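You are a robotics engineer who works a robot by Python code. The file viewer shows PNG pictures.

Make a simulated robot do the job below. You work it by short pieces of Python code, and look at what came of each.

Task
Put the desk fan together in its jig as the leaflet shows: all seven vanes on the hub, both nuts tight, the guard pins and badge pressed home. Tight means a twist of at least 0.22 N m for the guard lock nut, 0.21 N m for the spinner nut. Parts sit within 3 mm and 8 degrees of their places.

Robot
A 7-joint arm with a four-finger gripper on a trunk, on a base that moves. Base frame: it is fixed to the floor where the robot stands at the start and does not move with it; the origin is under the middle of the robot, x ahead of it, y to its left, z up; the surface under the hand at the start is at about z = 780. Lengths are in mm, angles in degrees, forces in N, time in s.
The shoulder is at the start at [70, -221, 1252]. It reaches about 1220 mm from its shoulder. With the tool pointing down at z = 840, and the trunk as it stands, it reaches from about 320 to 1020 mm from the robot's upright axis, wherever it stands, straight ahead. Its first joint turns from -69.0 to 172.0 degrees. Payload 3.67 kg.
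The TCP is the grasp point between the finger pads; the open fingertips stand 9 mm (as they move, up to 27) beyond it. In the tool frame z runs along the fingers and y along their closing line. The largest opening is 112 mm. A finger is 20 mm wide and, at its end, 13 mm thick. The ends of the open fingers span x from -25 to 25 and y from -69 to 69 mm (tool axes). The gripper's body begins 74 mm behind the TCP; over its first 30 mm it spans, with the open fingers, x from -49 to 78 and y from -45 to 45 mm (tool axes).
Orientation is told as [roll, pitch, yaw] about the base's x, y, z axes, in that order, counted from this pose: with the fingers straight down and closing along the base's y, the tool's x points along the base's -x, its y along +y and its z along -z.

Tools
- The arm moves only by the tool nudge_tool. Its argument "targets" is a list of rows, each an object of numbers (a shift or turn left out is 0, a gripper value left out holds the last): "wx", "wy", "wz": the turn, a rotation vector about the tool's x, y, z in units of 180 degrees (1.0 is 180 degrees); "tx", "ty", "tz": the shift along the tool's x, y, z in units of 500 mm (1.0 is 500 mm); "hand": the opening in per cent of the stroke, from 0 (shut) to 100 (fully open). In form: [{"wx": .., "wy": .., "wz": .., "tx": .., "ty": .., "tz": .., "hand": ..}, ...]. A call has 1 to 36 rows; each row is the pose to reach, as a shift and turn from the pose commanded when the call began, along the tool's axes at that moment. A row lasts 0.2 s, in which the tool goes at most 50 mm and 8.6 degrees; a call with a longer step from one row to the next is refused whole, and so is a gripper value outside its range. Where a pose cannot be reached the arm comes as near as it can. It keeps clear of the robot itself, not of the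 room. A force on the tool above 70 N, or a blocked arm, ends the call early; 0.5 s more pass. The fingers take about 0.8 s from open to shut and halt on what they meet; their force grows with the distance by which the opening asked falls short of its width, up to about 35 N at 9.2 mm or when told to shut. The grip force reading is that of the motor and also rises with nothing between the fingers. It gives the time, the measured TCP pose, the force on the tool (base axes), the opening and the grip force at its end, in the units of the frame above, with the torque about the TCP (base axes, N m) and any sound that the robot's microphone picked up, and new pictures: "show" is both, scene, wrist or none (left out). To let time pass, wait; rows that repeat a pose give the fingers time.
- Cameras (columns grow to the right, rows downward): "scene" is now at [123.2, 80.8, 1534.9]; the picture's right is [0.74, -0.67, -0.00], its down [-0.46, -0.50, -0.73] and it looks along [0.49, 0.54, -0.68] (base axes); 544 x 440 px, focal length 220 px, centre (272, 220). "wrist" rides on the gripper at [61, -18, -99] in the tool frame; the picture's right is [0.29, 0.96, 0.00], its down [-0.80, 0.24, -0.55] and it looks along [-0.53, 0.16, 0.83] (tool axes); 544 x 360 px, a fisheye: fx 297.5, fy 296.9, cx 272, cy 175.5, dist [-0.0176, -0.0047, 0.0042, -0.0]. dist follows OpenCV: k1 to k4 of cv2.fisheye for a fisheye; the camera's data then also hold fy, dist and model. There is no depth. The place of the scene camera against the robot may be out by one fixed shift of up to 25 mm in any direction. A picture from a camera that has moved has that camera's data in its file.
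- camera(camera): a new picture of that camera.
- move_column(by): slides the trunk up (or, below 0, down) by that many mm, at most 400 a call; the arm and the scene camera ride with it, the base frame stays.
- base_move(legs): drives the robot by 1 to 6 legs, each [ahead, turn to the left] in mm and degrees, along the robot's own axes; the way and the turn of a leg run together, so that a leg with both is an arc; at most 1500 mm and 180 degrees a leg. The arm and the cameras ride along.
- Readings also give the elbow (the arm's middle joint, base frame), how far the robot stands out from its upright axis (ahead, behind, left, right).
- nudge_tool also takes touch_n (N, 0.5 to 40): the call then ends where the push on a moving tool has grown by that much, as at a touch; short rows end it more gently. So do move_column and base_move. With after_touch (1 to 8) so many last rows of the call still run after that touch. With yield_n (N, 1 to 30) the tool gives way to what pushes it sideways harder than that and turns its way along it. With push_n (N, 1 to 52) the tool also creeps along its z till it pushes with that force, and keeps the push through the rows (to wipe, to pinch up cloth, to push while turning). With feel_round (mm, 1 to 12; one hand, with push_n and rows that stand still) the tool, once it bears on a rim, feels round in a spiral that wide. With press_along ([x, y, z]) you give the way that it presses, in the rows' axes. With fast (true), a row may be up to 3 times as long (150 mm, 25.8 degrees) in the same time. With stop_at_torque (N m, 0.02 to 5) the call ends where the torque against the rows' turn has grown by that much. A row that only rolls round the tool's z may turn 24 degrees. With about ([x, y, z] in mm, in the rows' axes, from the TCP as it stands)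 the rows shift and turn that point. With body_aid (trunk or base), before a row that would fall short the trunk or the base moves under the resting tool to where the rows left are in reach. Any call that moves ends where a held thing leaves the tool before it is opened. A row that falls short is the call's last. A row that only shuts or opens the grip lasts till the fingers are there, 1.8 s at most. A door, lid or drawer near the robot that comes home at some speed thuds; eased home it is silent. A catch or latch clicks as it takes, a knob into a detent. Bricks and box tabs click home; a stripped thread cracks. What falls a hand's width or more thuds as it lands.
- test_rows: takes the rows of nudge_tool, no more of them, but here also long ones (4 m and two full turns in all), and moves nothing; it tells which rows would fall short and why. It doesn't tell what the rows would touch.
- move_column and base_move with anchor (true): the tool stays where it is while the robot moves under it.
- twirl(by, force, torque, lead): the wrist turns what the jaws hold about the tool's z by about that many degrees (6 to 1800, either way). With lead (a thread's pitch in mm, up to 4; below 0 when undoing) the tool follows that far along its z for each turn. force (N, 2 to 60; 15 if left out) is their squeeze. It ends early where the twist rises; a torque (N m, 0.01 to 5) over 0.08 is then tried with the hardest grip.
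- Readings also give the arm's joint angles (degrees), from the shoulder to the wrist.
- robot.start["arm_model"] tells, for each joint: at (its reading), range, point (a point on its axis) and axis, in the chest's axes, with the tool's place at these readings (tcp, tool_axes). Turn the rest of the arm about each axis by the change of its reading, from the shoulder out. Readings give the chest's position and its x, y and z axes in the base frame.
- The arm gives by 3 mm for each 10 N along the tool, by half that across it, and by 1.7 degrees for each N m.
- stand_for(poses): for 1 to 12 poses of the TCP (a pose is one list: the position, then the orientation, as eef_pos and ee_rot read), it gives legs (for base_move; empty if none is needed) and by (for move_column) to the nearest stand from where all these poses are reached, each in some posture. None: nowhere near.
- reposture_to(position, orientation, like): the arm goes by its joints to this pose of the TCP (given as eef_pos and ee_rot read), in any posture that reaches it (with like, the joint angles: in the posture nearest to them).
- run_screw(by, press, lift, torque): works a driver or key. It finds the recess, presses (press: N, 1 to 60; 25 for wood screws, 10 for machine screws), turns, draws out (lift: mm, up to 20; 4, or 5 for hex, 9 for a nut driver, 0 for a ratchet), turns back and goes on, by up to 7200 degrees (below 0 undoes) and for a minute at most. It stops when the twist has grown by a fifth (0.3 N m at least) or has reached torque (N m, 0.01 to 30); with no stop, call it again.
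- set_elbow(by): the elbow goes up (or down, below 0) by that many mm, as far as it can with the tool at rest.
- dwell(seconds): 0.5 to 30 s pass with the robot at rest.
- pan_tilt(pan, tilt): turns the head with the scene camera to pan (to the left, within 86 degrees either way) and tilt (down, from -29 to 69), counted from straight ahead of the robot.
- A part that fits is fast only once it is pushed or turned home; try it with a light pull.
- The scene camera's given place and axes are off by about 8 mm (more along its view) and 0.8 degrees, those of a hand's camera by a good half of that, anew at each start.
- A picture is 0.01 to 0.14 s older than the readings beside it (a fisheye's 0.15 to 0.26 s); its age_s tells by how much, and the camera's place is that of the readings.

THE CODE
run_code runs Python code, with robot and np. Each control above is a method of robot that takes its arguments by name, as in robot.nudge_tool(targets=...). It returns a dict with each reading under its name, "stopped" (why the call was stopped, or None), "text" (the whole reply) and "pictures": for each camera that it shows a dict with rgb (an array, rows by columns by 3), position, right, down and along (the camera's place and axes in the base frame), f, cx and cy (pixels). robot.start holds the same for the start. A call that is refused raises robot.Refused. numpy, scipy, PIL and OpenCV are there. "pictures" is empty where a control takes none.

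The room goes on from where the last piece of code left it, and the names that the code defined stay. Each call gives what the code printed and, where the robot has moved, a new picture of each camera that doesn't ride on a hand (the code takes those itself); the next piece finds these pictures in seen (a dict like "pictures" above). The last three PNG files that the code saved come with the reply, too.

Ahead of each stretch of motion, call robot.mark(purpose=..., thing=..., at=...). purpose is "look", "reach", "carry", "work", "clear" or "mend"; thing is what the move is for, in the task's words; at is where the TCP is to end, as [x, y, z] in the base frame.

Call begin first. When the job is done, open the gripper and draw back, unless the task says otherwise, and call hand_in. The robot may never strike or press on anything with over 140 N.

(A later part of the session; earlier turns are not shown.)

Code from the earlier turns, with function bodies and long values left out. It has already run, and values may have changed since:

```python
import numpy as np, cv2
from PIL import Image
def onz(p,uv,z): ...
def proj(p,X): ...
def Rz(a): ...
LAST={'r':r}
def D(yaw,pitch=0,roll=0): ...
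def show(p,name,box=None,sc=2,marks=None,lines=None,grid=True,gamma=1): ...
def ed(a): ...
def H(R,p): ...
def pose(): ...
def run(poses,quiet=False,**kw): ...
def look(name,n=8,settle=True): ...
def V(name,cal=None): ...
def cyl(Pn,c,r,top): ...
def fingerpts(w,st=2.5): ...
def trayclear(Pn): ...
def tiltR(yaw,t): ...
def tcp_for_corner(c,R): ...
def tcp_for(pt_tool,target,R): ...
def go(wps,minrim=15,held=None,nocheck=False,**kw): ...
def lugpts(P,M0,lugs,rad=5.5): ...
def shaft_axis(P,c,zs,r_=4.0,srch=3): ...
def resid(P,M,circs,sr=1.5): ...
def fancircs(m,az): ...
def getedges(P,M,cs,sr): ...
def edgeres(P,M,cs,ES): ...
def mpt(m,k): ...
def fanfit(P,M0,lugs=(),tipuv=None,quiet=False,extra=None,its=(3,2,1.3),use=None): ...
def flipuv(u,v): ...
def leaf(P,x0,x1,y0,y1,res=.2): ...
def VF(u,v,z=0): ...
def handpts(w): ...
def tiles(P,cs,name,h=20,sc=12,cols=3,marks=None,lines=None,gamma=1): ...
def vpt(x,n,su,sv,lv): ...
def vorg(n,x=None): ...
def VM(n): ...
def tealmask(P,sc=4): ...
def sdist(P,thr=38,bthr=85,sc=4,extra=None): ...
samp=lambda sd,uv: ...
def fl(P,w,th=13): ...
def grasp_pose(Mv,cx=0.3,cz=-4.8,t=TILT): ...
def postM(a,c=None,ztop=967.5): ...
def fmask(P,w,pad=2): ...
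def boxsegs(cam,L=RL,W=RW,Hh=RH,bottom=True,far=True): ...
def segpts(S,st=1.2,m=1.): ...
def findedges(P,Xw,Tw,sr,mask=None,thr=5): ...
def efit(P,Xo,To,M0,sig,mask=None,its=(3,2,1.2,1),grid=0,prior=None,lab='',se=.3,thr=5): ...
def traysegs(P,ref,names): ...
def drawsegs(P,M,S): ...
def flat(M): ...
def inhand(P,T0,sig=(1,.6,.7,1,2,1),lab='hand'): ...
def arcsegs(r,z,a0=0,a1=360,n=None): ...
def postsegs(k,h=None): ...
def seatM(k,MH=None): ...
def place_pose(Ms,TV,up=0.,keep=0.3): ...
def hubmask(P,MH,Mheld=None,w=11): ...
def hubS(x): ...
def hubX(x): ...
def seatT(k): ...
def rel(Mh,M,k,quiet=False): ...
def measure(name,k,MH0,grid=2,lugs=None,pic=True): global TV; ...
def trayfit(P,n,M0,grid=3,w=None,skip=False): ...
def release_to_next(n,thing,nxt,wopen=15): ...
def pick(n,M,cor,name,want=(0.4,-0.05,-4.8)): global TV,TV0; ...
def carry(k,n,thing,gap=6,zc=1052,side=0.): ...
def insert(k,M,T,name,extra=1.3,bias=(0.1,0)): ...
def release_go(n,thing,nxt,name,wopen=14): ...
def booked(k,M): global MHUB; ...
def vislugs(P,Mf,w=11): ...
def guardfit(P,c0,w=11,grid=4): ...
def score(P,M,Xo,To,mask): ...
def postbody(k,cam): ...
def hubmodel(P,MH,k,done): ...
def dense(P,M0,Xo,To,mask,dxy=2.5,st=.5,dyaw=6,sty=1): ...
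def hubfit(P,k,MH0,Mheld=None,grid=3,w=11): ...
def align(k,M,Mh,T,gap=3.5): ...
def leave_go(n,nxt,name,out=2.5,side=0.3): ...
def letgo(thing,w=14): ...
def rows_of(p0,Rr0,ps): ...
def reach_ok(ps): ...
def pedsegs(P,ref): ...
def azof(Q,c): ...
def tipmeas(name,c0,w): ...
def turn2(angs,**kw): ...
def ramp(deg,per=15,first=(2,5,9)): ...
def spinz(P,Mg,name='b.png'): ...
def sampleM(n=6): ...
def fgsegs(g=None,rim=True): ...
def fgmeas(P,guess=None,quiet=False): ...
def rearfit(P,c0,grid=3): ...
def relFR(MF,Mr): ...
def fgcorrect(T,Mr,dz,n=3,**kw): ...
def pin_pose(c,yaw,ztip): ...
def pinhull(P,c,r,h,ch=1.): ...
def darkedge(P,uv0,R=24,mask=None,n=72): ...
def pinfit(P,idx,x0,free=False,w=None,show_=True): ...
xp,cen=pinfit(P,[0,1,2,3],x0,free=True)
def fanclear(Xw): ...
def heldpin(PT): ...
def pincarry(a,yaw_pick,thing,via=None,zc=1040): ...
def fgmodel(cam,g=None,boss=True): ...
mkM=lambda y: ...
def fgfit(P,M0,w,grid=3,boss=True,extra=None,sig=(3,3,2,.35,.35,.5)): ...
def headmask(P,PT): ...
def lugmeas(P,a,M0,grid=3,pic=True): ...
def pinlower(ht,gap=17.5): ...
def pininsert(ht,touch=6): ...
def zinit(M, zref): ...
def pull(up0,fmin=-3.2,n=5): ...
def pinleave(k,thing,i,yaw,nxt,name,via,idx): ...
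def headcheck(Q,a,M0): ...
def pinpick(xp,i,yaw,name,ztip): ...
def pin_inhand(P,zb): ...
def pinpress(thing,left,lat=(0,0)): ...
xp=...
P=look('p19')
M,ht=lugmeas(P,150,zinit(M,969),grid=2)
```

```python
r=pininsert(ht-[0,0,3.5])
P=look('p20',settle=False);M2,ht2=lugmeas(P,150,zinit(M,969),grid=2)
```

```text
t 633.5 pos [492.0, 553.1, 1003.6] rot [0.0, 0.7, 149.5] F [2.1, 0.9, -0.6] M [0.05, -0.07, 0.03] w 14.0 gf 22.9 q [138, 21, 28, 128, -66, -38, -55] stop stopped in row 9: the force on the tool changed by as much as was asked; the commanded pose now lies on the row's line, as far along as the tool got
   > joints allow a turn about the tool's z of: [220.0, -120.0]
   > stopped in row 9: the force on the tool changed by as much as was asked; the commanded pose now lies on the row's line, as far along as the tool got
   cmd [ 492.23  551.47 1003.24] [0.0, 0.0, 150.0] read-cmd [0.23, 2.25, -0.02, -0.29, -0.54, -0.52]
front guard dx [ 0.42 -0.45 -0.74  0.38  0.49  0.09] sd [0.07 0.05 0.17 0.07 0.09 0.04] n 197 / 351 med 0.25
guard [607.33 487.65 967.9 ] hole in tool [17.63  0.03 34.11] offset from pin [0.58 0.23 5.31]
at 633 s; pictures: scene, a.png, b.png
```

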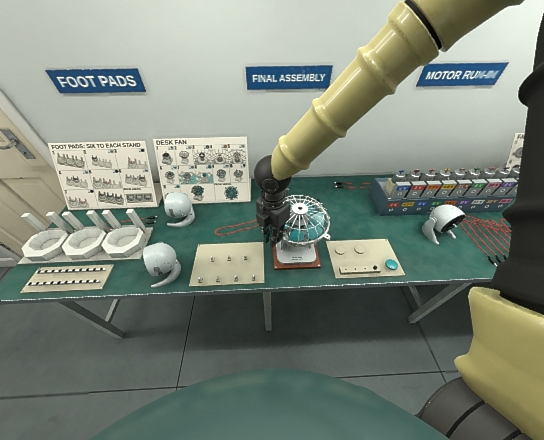

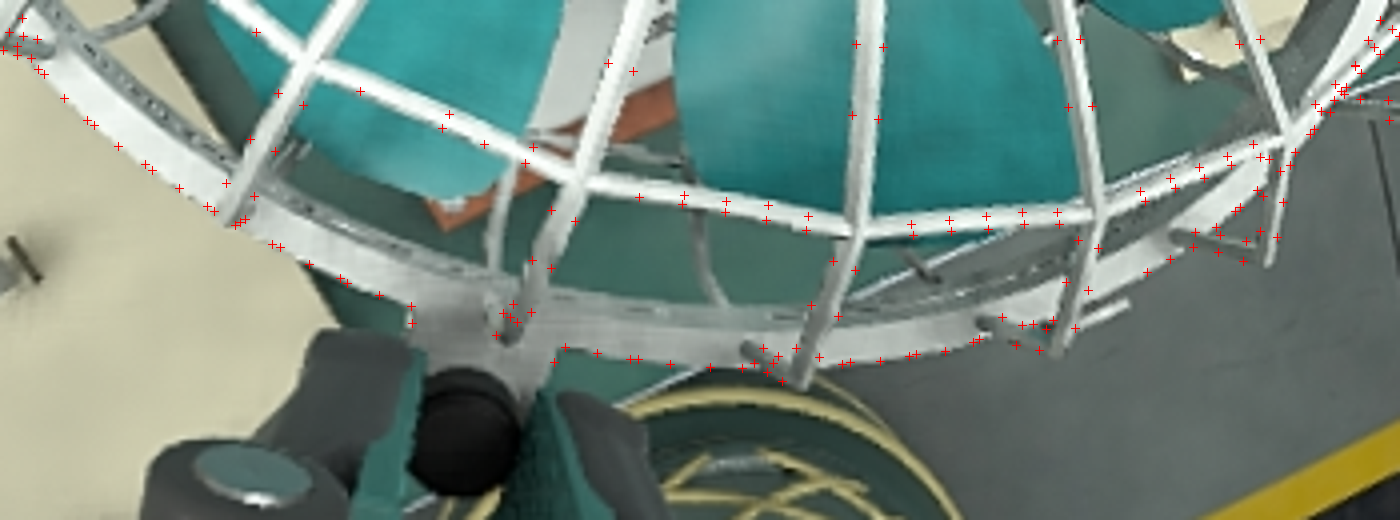

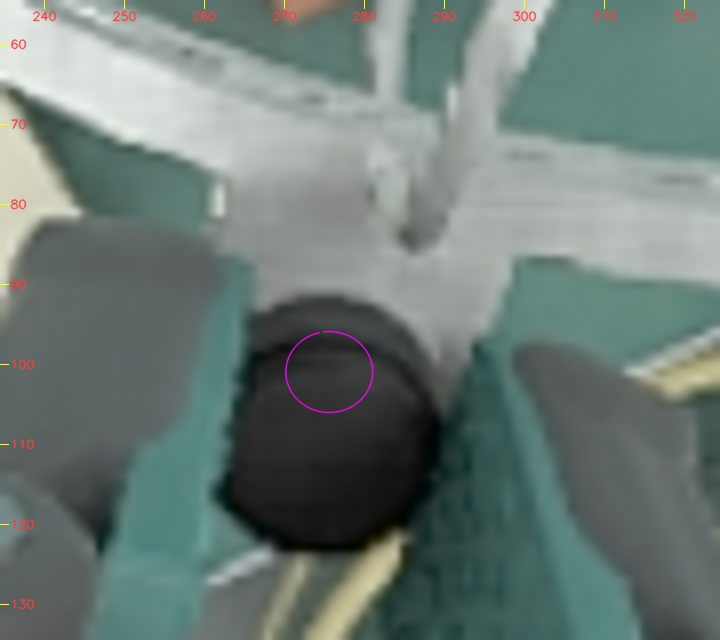

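```python
r=pinpress('third guard pin',5.2,lat=(.35,.15))
P=look('p21',settle=False);M2,ht2=lugmeas(P,150,zinit(M,969),grid=2)
```

```text
t 634.9 pos [493.0, 553.3, 997.5] rot [0.3, 0.6, 149.4] F [0.9, -2.3, 7.4] M [-0.15, -0.16, -0.01] w 14.0 gf 22.6 q [138, 21, 28, 128, -65, -38, -56] stop None
   > mean force: [1.48, -2.12, 8.04]
   > joints allow a turn about the tool's z of: [220.0, -120.0]
   > heard: snap
   cmd [492.58 551.62 995.44] [0.0, 0.0, 150.0] read-cmd [0.6, 2.42, 2.38, -0.56, -0.34, -0.62]
front guard dx [1.71 2.19 0.11 0.15 0.28 0.06] sd [0.07 0.1  0.18 0.1  0.11 0.05] n 116 / 360 med 0.29
guard [607.85 490.54 967.04] hole in tool [16.39 -2.51 27.78] offset from pin [-0.66 -2.31 -1.02]
at 635 s; pictures: scene, a.png, b.png
```

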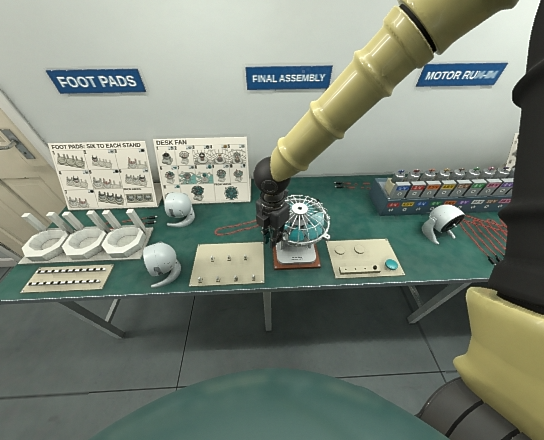

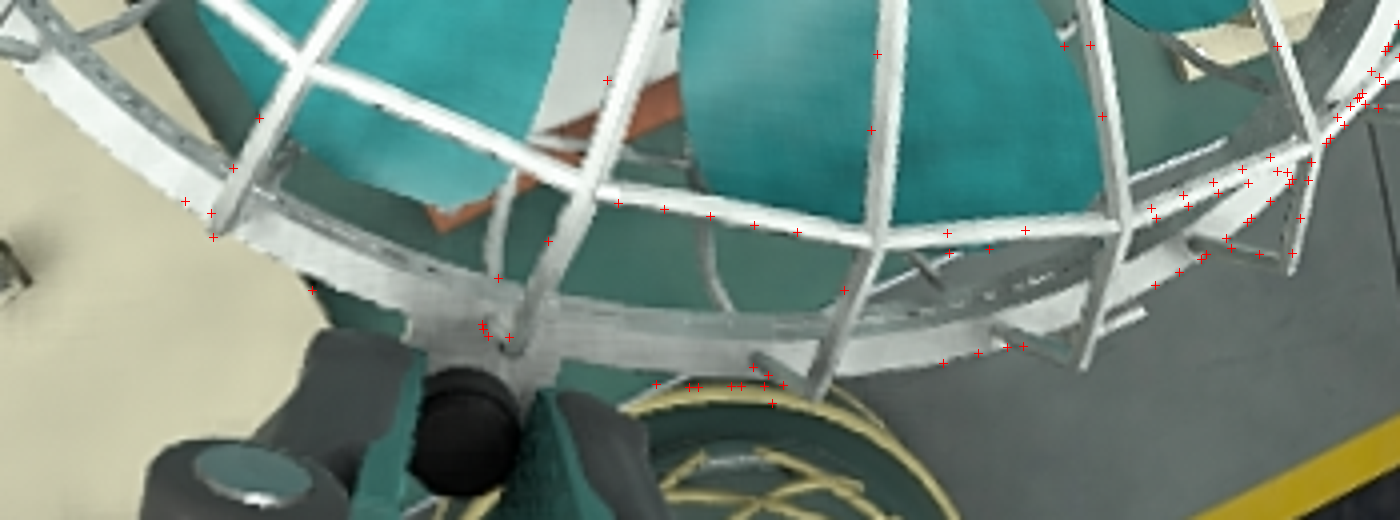

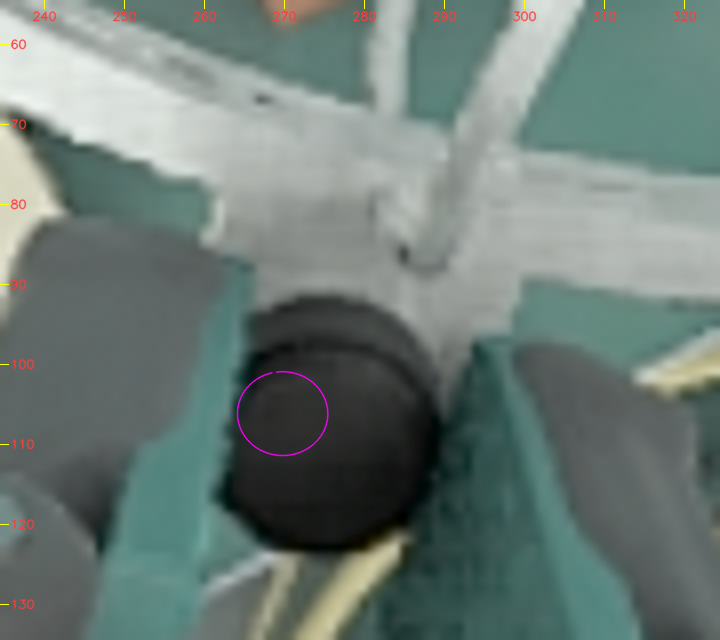

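```python
r=pull(8*.3+1.5,fmin=-2.6)
Q=look('p22',settle=False);show(Q,'b.png',box=(235,55,325,135),sc=8,gamma=.7)
```

```text
z 997.6 cmd 999.3 F [0.3, -1.9, -1.4] mean [-0.06, -1.7, -1.65] []
z 997.7 cmd 1000.3 F [-0.6, 1.0, -5.9] mean [-0.87, -0.09, -5.06] []
at 637 s; pictures: scene, b.png
```

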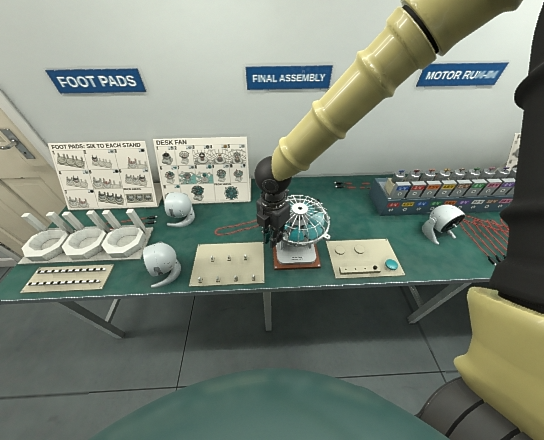

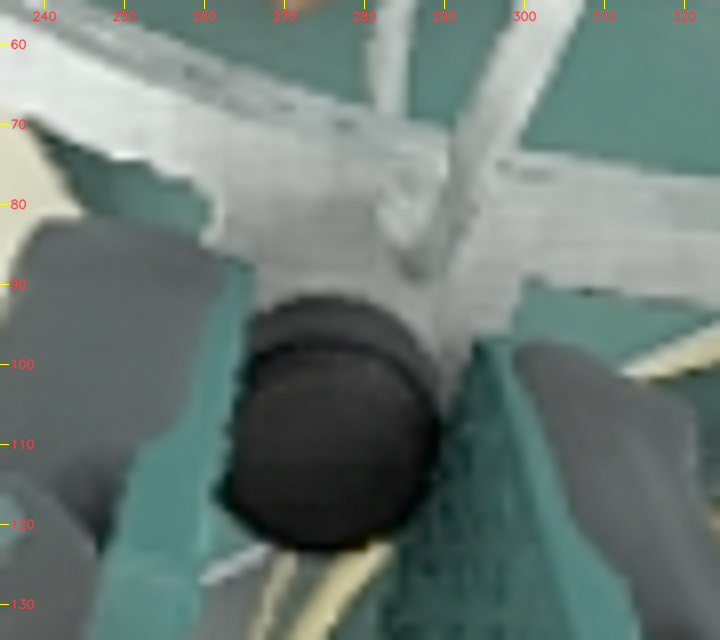

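```python
XP=np.array([548.9,289.6,801.3,15.4])
P,xp=pinleave(1,'third guard pin',3,195,'fourth guard pin','p23',[(np.array([470,440,1045.]),D(165))],[3])
print(cen(xp,3),LAST['r']['eef_pos'],pose()[0])
```

```text
t 637.7 pos [493.4, 552.5, 1000.9] rot [0.2, -0.2, 149.4] F [-0.2, 0.4, -0.3] M [-0.03, -0.01, 0.0] w 20.8 gf 0.0 q [138, 22, 28, 128, -65, -38, -56] stop None
   > joints allow a turn about the tool's z of: [220.0, -120.0]
   cmd [492.58 551.62 999.34] [0.0, 0.0, 150.0] read-cmd [0.81, 1.98, 1.13, -0.07, 0.25, -0.56]
clearance [12.09 91.02 44.02]
t 642.1 pos [558.3, 181.9, 844.9] rot [0.2, -0.1, -165.6] F [-0.4, 0.9, 0.0] M [0.03, -0.01, -0.03] w 21.7 gf 0.0 q [141, 44, -15, 127, -90, -21, -122] stop None
   > joints allow a turn about the tool's z of: [360.0, -50.0]
   cmd [560.68 180.95 843.  ] [0.0, 0.0, -165.0] read-cmd [-2.32, 1.18, 2.31, -0.22, 0.02, -0.54]
pins [549.43 289.77 799.49  15.  ] med 0.11 [72]
[577.38 185.45 799.49] [558.2, 181.6, 844.9] [560.68 180.95 843.  ]
at 643 s; pictures: scene, c.png, a.png
```

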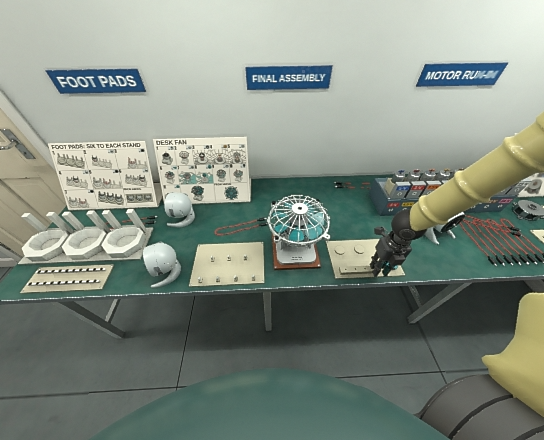

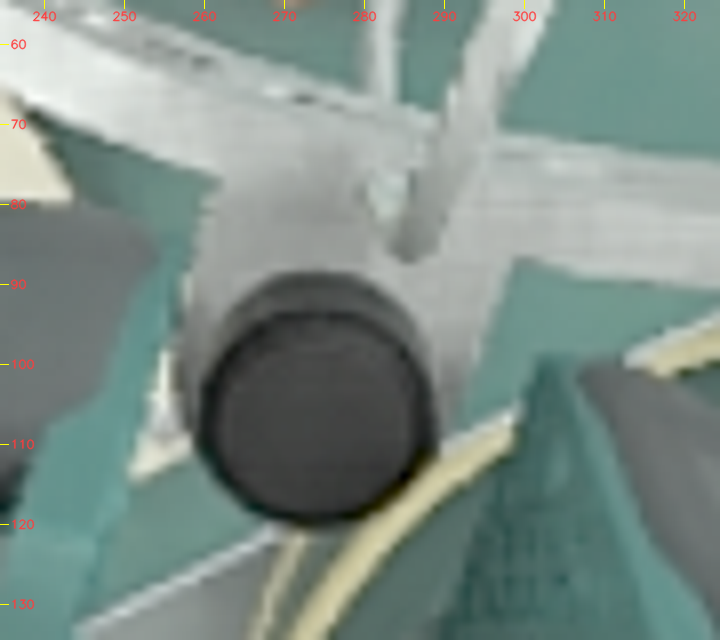

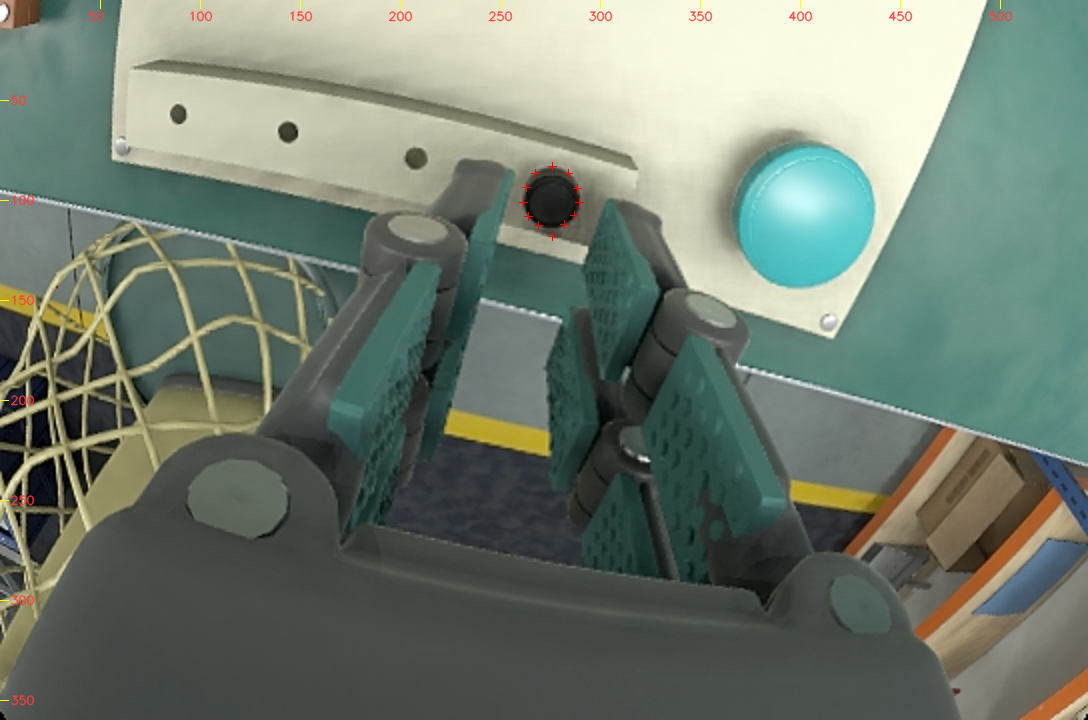

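```python
g=P['rgb'].astype(float).mean(2)
def dcen(g,u,v,rad=8):
    sub=g[v-rad:v+rad+1,u-rad:u+rad+1];bg=np.median(np.r_[sub[0],sub[-1],sub[:,0],sub[:,-1]]);w=np.clip((bg-sub-20)/(bg-sub.min()-40),0,1)
    yy,xx=np.mgrid[-rad:rad+1,-rad:rad+1];return np.array([u+(w*xx).sum()/w.sum(),v+(w*yy).sum()/w.sum()])
hs=[dcen(g,*uv) for uv in((89,57),(144,66),(208,79))];print(hs)
for z in(798,800,802,804):
    X=np.array([onz(P,h,z) for h in hs]);print(z,X[:,:2].round(2).tolist(),np.linalg.norm(np.diff(X,axis=0),axis=1),'-> 4th',(X[2]+(X[2]-X[0])/2)[:2])
for z in(799,801,803):
    x2,_=pinfit(P,[3],np.r_[XP[:2],z,15.]);print(cen(x2,3))
P16=V('p16');g16=P16['rgb'].astype(float).mean(2);h16=[dcen(g16,*uv,rad=7) for uv in((256,153),(242,201))]
for z in(800,802,804):
    X=np.array([onz(P16,h,z) for h in h16]);print(z,X[:,:2].round(2).tolist(),np.linalg.norm(np.diff(X,axis=0),axis=1))
```

```text
[array([88.8, 56.7]), array([143.61,  65.69]), array([207.49,  78.88])]
798 [[547.17, 290.86], [557.06, 255.64], [566.98, 220.39]] [36.58 36.62] -> 4th [576.88 185.15]
800 [[548.11, 289.8], [557.87, 255.06], [567.65, 220.27]] [36.09 36.13] -> 4th [577.42 185.51]
802 [[549.05, 288.75], [558.67, 254.47], [568.33, 220.16]] [35.6  35.64] -> 4th [577.96 185.87]
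804 [[549.99, 287.69], [559.48, 253.88], [569.0, 220.04]] [35.11 35.15] -> 4th [578.51 186.22]
pins [549.41 289.76 799.45  15.  ] med 0.11 [72]
[577.36 185.44 799.45]
pins [549.45 289.8  799.61  15.  ] med 0.11 [72]
[577.4  185.48 799.61]
pins [549.42 289.77 799.49  15.  ] med 0.14 [72]
[577.37 185.45 799.49]
800 [[558.69, 255.01], [548.85, 290.08]] [36.42]
802 [[559.16, 254.01], [549.45, 288.59]] [35.92]
804 [[559.63, 253.0], [550.06, 287.11]] [35.43]
at 643 s; pictures: none, as the robot has not moved
```

```python
xp4=np.r_[np.array([577.6,185.6])+108*ed(105)[:2],801,15.]
r,P=pinpick(xp4,3,195,'p24',804.1)
show(P,'a.png',gamma=.8)
print(pin_inhand(P,28.8))
```

```text
t 644.8 pos [559.2, 181.3, 831.9] rot [0.1, -0.1, -165.6] F [0.0, -0.3, 1.7] M [0.0, -0.04, 0.03] w 14.3 gf 22.6 q [139, 44, -15, 126, -92, -20, -120] stop None
   > mean force: [0.02, 0.16, 1.27]
   > joints allow a turn about the tool's z of: [300.0, -50.0]
   cmd [560.7  181.07 831.1 ] [0.0, 0.0, -165.0] read-cmd [-1.8, 1.43, 1.61, -0.11, 0.07, -0.62]
far c [577.47, 184.09] r 6.80 z 810.35 n 20 med 0.09
[16.99  1.42 28.8 ]
at 645 s; pictures: scene, b.png, a.png
```

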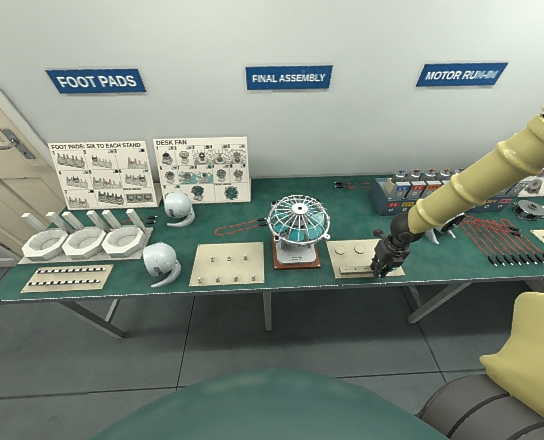

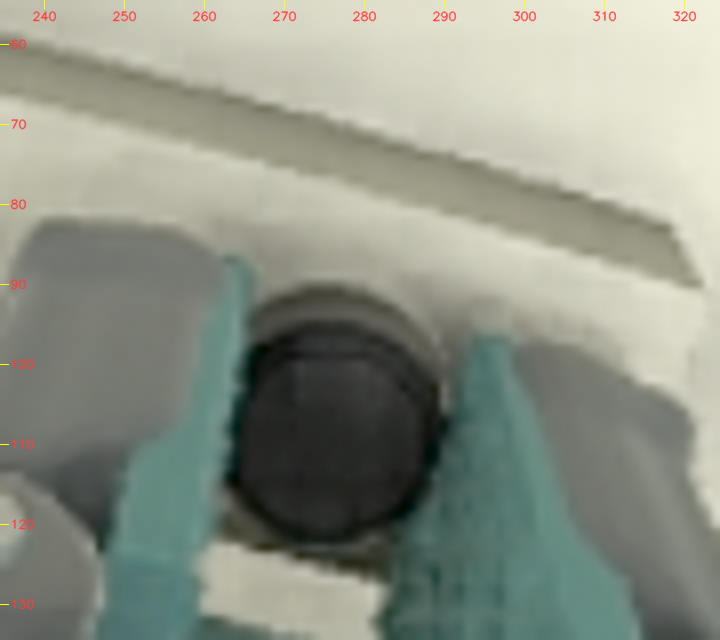

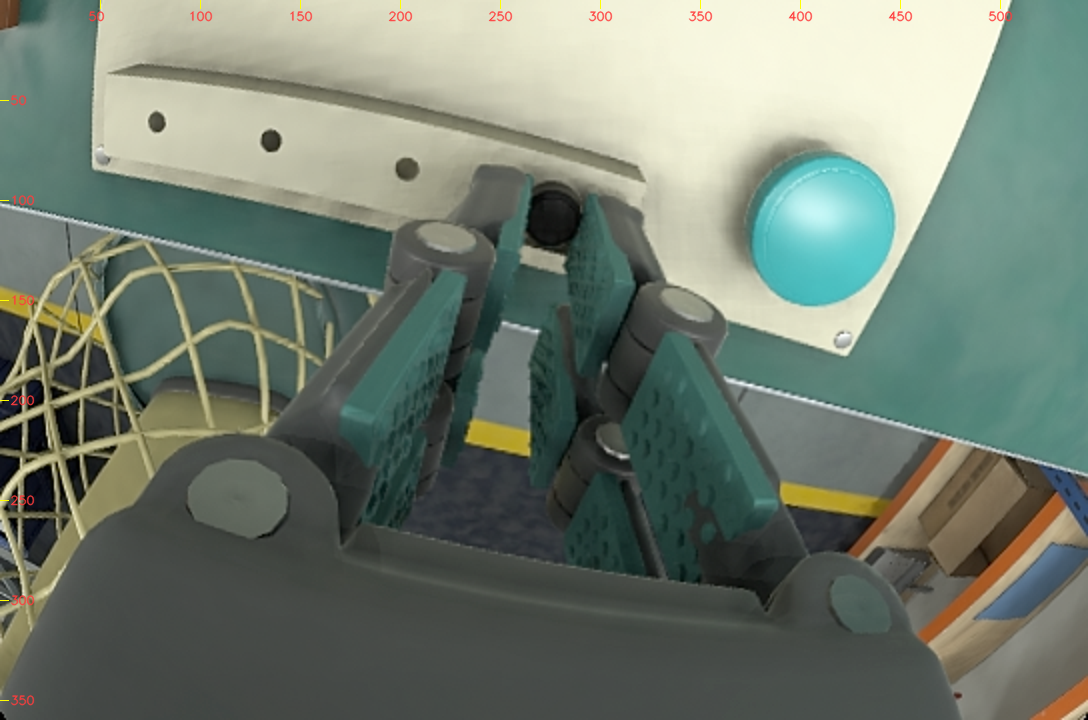

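```python
PT=np.array([17.95,-.2,28.8])
lug=pincarry(240,195,'fourth guard pin',zc=1030)
P=look('p25');M,ht=lugmeas(P,240,zinit(H(Rz(15.5),[607.5,488.3,969]),969))
```

```text
14 rows; clearance rim/stand/shaft [12.34 66.98 20.5 ] at end [12.34 66.98 20.5 ] lowest 794.8
t 648.9 pos [541.7, 375.3, 1034.3] rot [0.1, -0.4, -120.4] F [0.4, 0.3, -0.3] M [0.02, -0.01, 0.0] w 14.3 gf 22.5 q [152, 38, 10, 132, -66, -43, -165] stop None
   > joints allow a turn about the tool's z of: [290.0, -10.0]
   cmd [ 541.32  374.03 1033.3 ] [0.0, 0.0, -120.0] read-cmd [0.26, 1.06, 0.99, -0.36, 0.1, -0.38]
front guard dx [-0.76 -0.17  0.69  0.23 -0.12  0.41] sd [0.05 0.06 0.19 0.09 0.08 0.04] n 239 / 341 med 0.24
guard [606.81 487.94 968.59] hole in tool [17.41  1.58 65.21] offset from pin [-0.54  1.78 36.41]
at 649 s; pictures: scene, a.png, b.png
```

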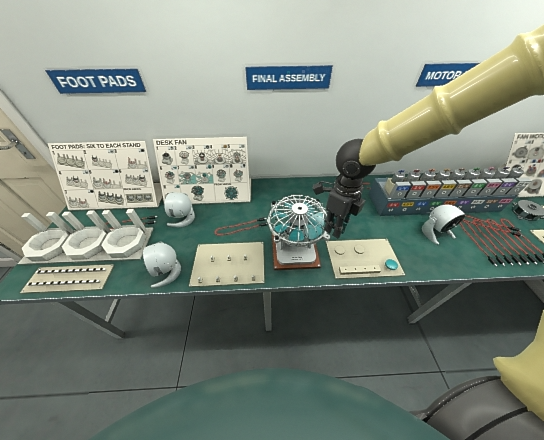

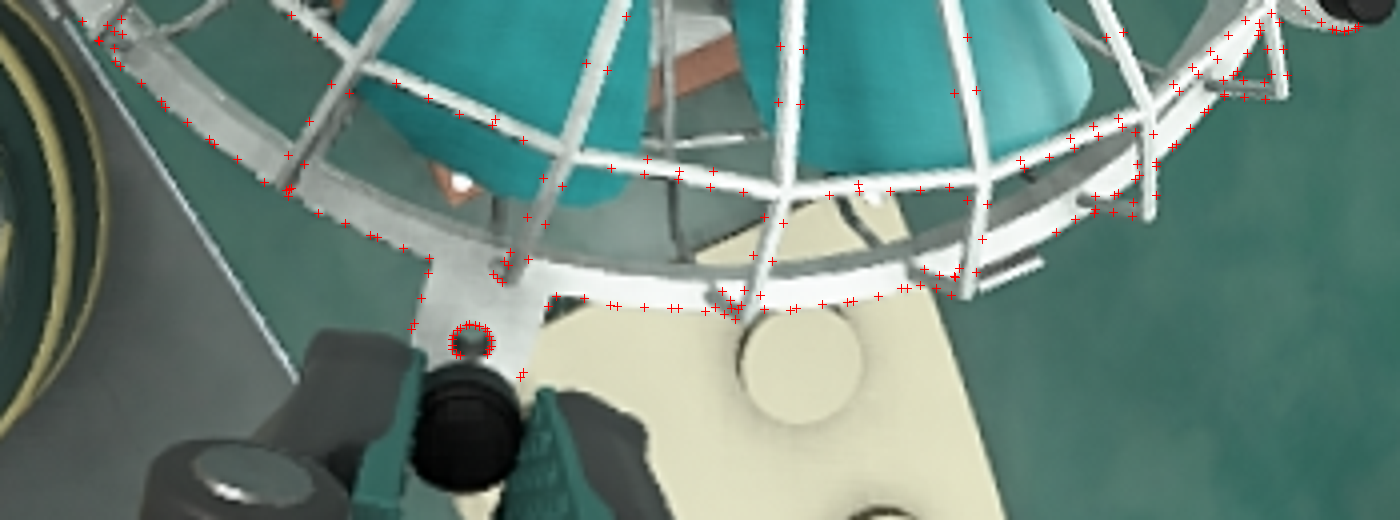

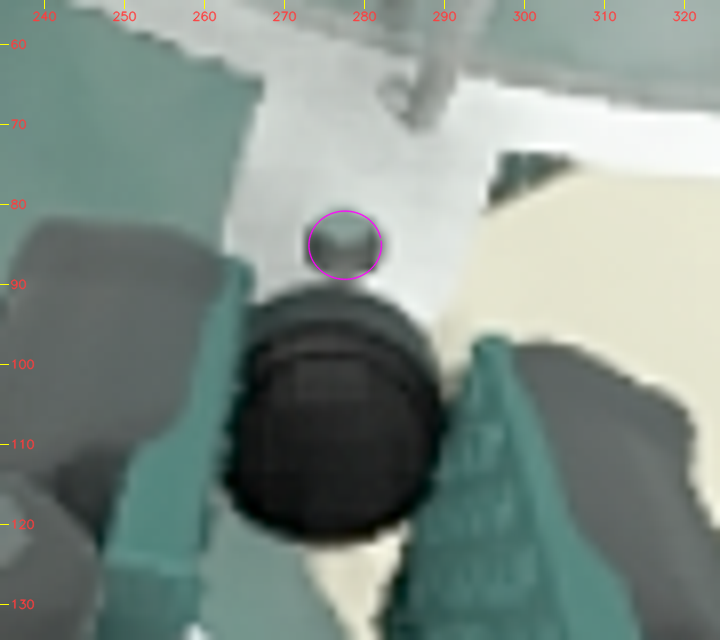

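```python
print(pin_inhand(P,28.8))
r=pinlower(ht,gap=18.8)
P=look('p26');M,ht=lugmeas(P,240,zinit(M,969.3),grid=2)
```

```text
far c [550.17, 389.95] r 6.80 z 1012.55 n 20 med 0.04
[18.21 -0.3  28.8 ]
t 650.6 pos [542.0, 374.6, 1016.9] rot [0.1, -0.4, -120.4] F [-0.7, 1.0, -0.1] M [0.0, 0.02, -0.01] w 14.3 gf 22.7 q [150, 37, 9, 132, -68, -41, -164] stop None
   > joints allow a turn about the tool's z of: [310.0, -10.0]
   cmd [ 542.59  372.67 1015.69] [0.0, 0.0, -120.0] read-cmd [-1.07, 2.29, 1.05, -0.41, 0.11, -0.38]
front guard dx [ 0.64 -1.    0.82  0.11 -0.    0.02] sd [0.05 0.06 0.18 0.09 0.08 0.04] n 195 / 333 med 0.19
guard [607.71 487.15 968.81] hole in tool [17.71  1.01 47.03] offset from pin [-0.24  1.21 18.23]
at 651 s; pictures: scene, a.png, b.png
```

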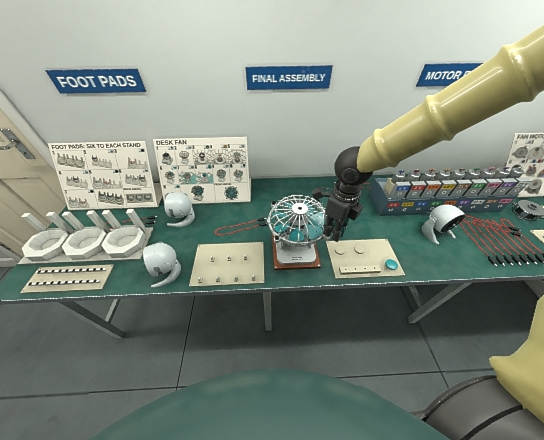

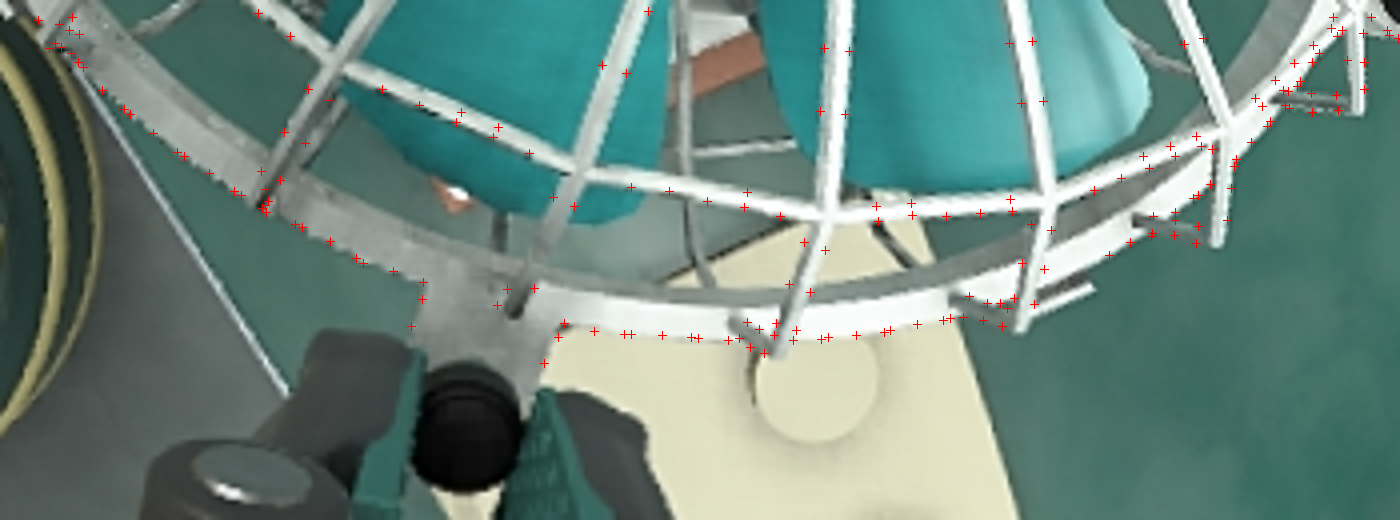

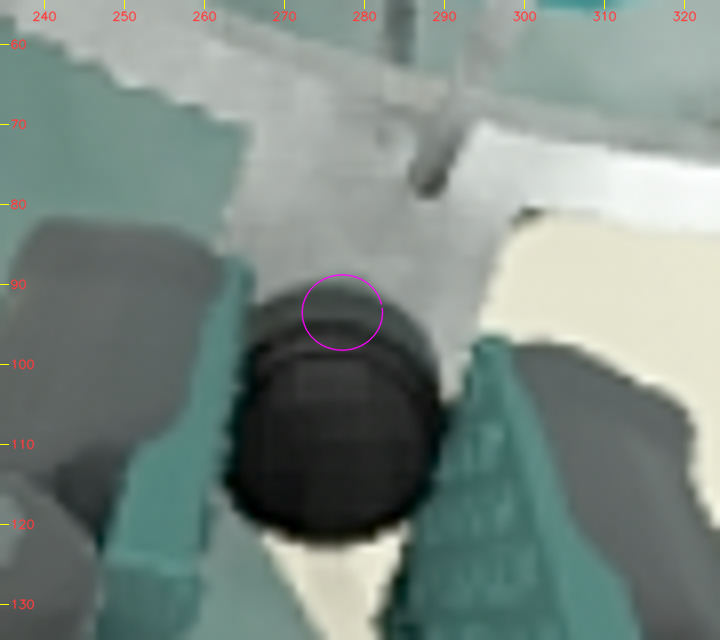

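```python
p,R=pose();o=ht-PT;d=R@np.array([o[0],o[1],0])
r=run([(p+d+[0,0,-.5],R)]*2)
P=look('p27');M,ht=lugmeas(P,240,zinit(M,969.3),grid=2)
```

```text
t 651.5 pos [541.9, 374.1, 1016.1] rot [0.1, -0.4, -120.4] F [-0.1, 0.5, 0.7] M [0.01, 0.01, -0.02] w 14.3 gf 22.2 q [150, 37, 9, 132, -68, -41, -164] stop None
   > joints allow a turn about the tool's z of: [310.0, -10.0]
   cmd [ 543.52  371.86 1015.19] [0.0, 0.0, -120.0] read-cmd [-1.15, 2.69, 0.96, -0.38, 0.08, -0.34]
front guard dx [ 0.53  0.36  0.49  0.23 -0.08 -0.04] sd [0.05 0.06 0.16 0.08 0.07 0.04] n 213 / 333 med 0.15
guard [608.12 487.64 968.78] hole in tool [18.58 -0.16 46.84] offset from pin [ 0.63  0.04 18.04]
at 652 s; pictures: scene, a.png, b.png
```

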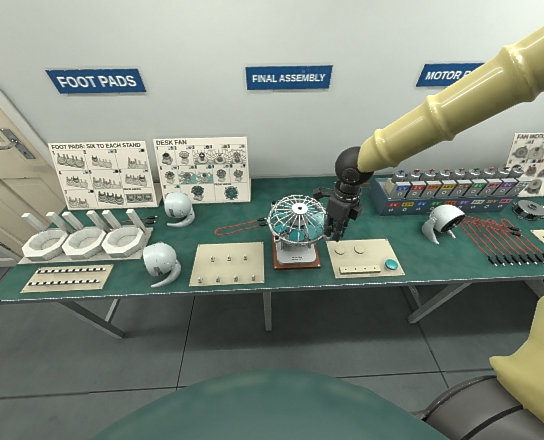

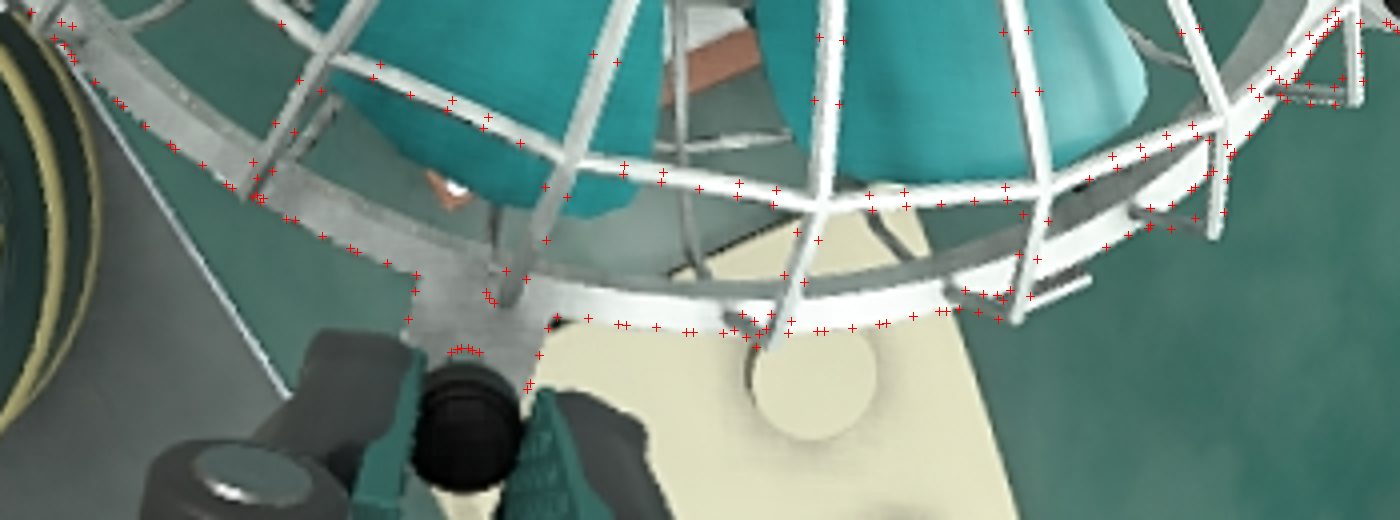

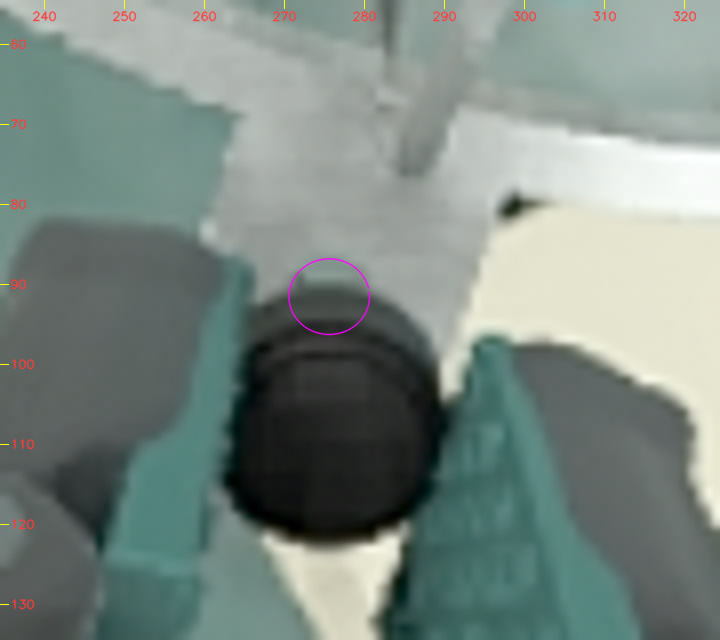

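```python
r=pininsert(ht-[0,0,3.5])
P=look('p28',settle=False);M2,ht2=lugmeas(P,240,zinit(M,969.3),grid=2)
```

```text
t 654.3 pos [543.3, 374.2, 1002.1] rot [0.2, -0.5, -120.5] F [1.2, -2.5, -2.2] M [-0.12, 0.01, -0.01] w 14.3 gf 22.3 q [149, 37, 9, 132, -70, -40, -162] stop stopped in row 8: the force on the tool changed by as much as was asked; the commanded pose now lies on the row's line, as far along as the tool got
   > joints allow a turn about the tool's z of: [320.0, -10.0]
   > stopped in row 8: the force on the tool changed by as much as was asked; the commanded pose now lies on the row's line, as far along as the tool got
   cmd [ 543.84  372.33 1002.79] [0.0, 0.0, -120.0] read-cmd [-0.81, 2.02, 0.02, -0.54, 0.09, -0.44]
front guard dx [-0.39  0.19 -0.19  0.3  -0.19  0.1 ] sd [0.05 0.06 0.16 0.09 0.07 0.04] n 188 / 345 med 0.24
guard [607.7  487.71 969.8 ] hole in tool [17.87 -0.41 33.67] offset from pin [-0.08 -0.21  4.87]
at 654 s; pictures: scene, a.png, b.png
```

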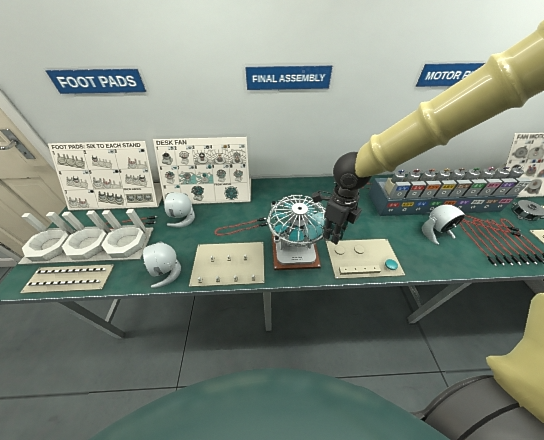

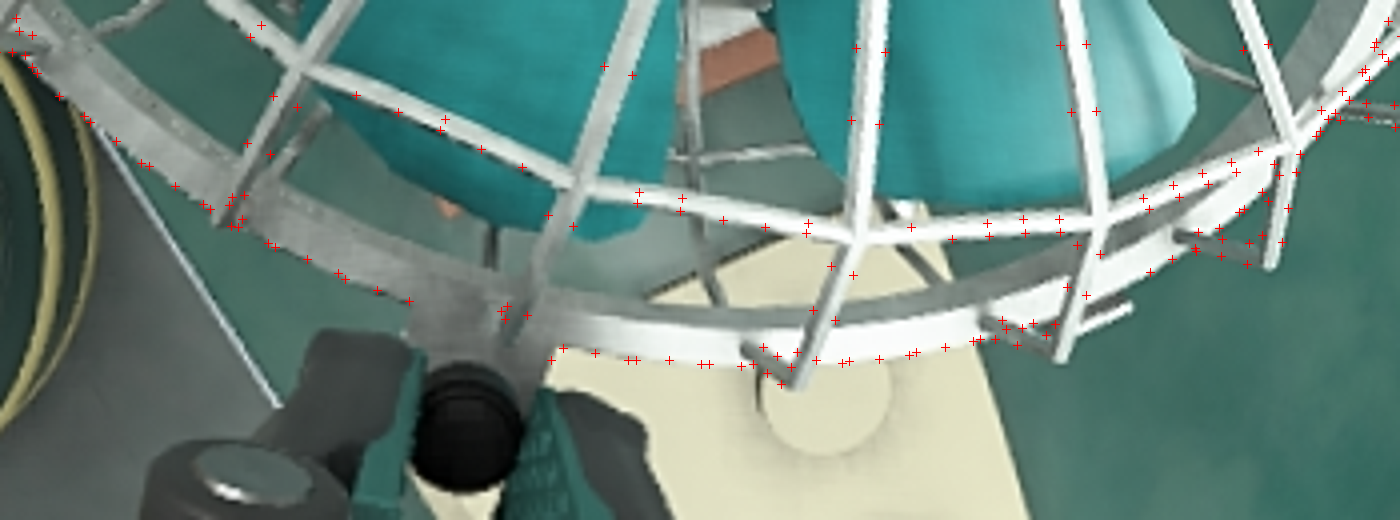

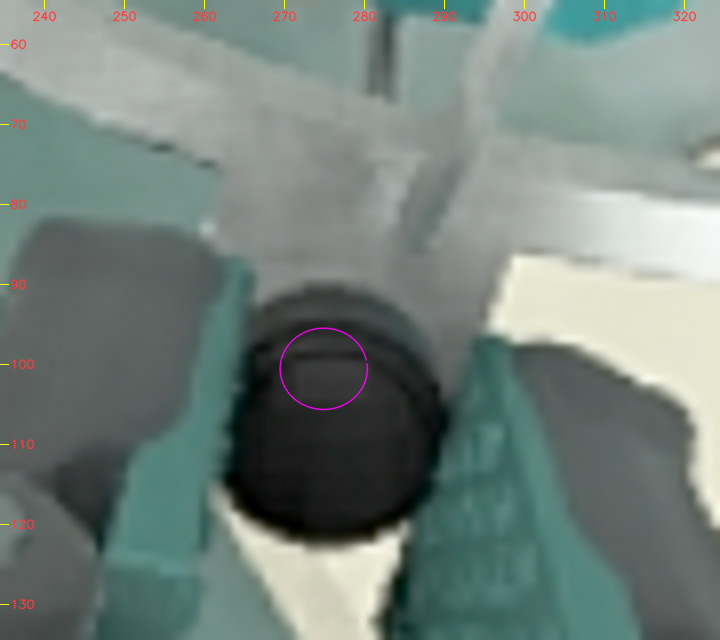

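```python
r=pinpress('fourth guard pin',5.5,lat=(.2,-.35))
P=look('p29',settle=False);M2,ht2=lugmeas(P,240,H(flat(M2)[:3,:3],np.r_[M2[:2,3],967.5]),grid=2)
```

```text
t 655.8 pos [542.5, 373.4, 998.1] rot [0.0, 0.0, -120.3] F [-1.3, -0.5, 7.3] M [0.12, -0.03, 0.01] w 14.3 gf 23.0 q [148, 37, 9, 132, -71, -39, -162] stop None
   > mean force: [-1.52, 0.88, 7.12]
   > joints allow a turn about the tool's z of: [330.0, -10.0]
   > heard: snap
   cmd [544.04 371.98 994.69] [0.0, 0.0, -120.0] read-cmd [-1.44, 1.56, 3.91, -0.05, -0.01, -0.33]
front guard dx [ 0.33  0.02 -1.27 -0.07 -0.27 -0.08] sd [0.06 0.07 0.18 0.1  0.08 0.04] n 176 / 345 med 0.33
guard [608.01 487.81 966.23] hole in tool [18.32 -0.71 28.75] offset from pin [ 0.37 -0.51 -0.05]
at 656 s; pictures: scene, a.png, b.png
```

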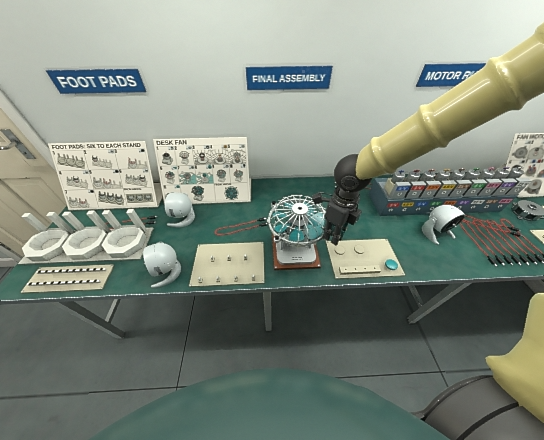

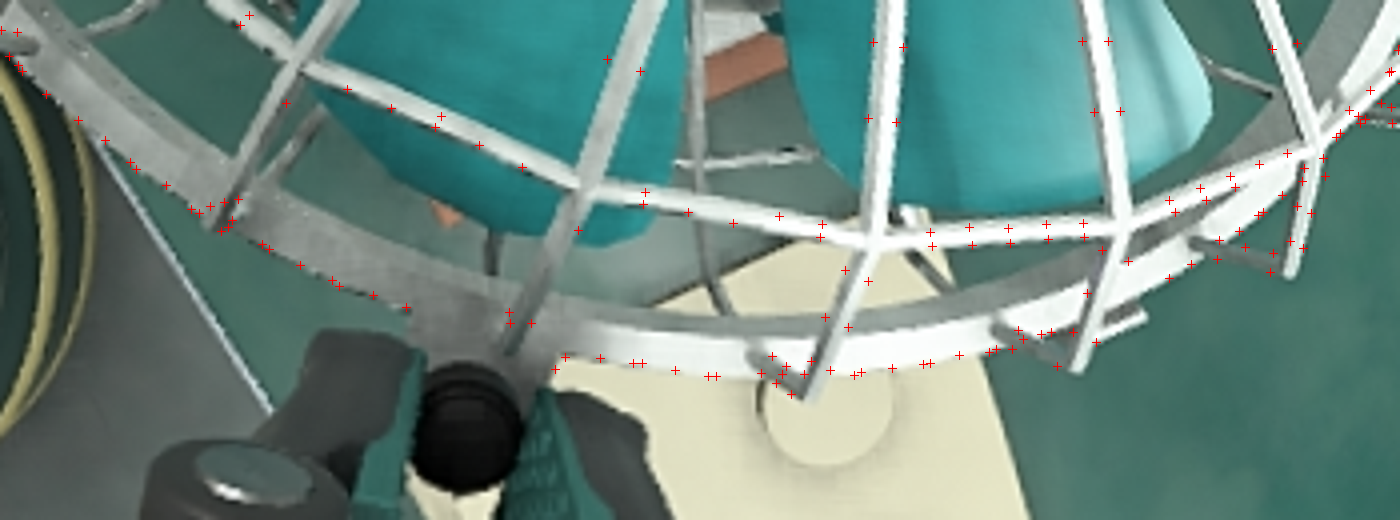

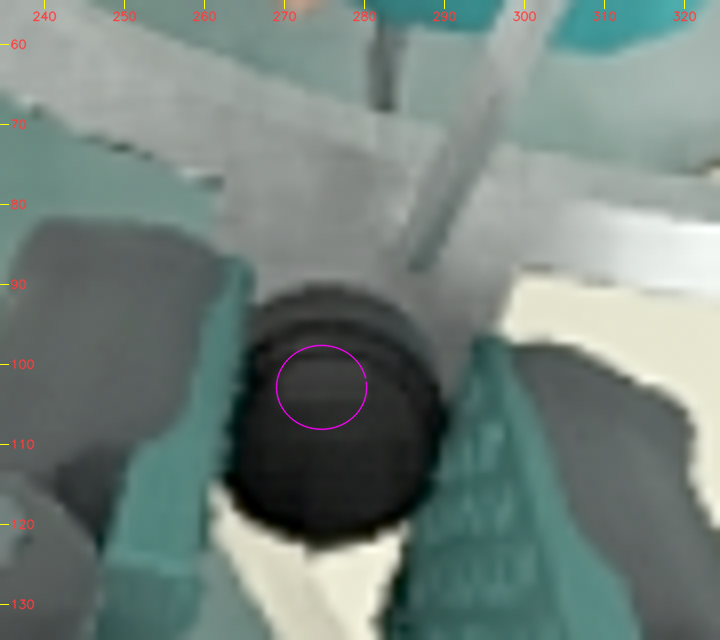

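```python
r=pull(7.2*.3+1.6,fmin=-2.6)
Q=look('p30',settle=False)
def crop(name,X,rad=45,sc=7):
    Pv=V(name);uv=proj(Pv,np.array([X]))[0];box=(uv[0]-rad,uv[1]-rad,uv[0]+rad,uv[1]+rad);print(name,uv.round(0),Pv['position'].round(0));show(Pv,'t.png',box=box,sc=sc,gamma=1.);return np.array(Image.open('t.png'))
ims=[crop(n,[610,120,798],rad=48,sc=5) for n in('p23','p24','p1','p8','p9','d1','d2','s1','s2')]
hh=min(i.shape[0] for i in ims);ww=min(i.shape[1] for i in ims);ims=[i[:hh,:ww] for i in ims]
Image.fromarray(np.vstack([np.hstack(ims[k:k+3]) for k in(0,3,6)])).save('a.png')
```

```text
z 998.2 cmd 998.5 F [-1.3, 1.9, -2.6] mean [-1.57, 1.46, -2.04] []
z 998.3 cmd 999.5 F [-1.4, 0.6, -4.3] mean [-1.54, 2.23, -5.13] []
p23 [403. 112.] [617. 212. 948.]
p24 [411. 120.] [617. 212. 936.]
p1 [13. 64.] [509. 264. 950.]
p8 [46. 71.] [518. 229. 948.]
p9 [35. 74.] [519. 229. 937.]
d1 [64. 98.] [600. 252. 943.]
d2 [ 54. 105.] [600. 251. 931.]
s1 [165.  67.] [561. 158. 943.]
s2 [151.  79.] [561. 156. 920.]
at 657 s; pictures: scene, t.png, a.png
```

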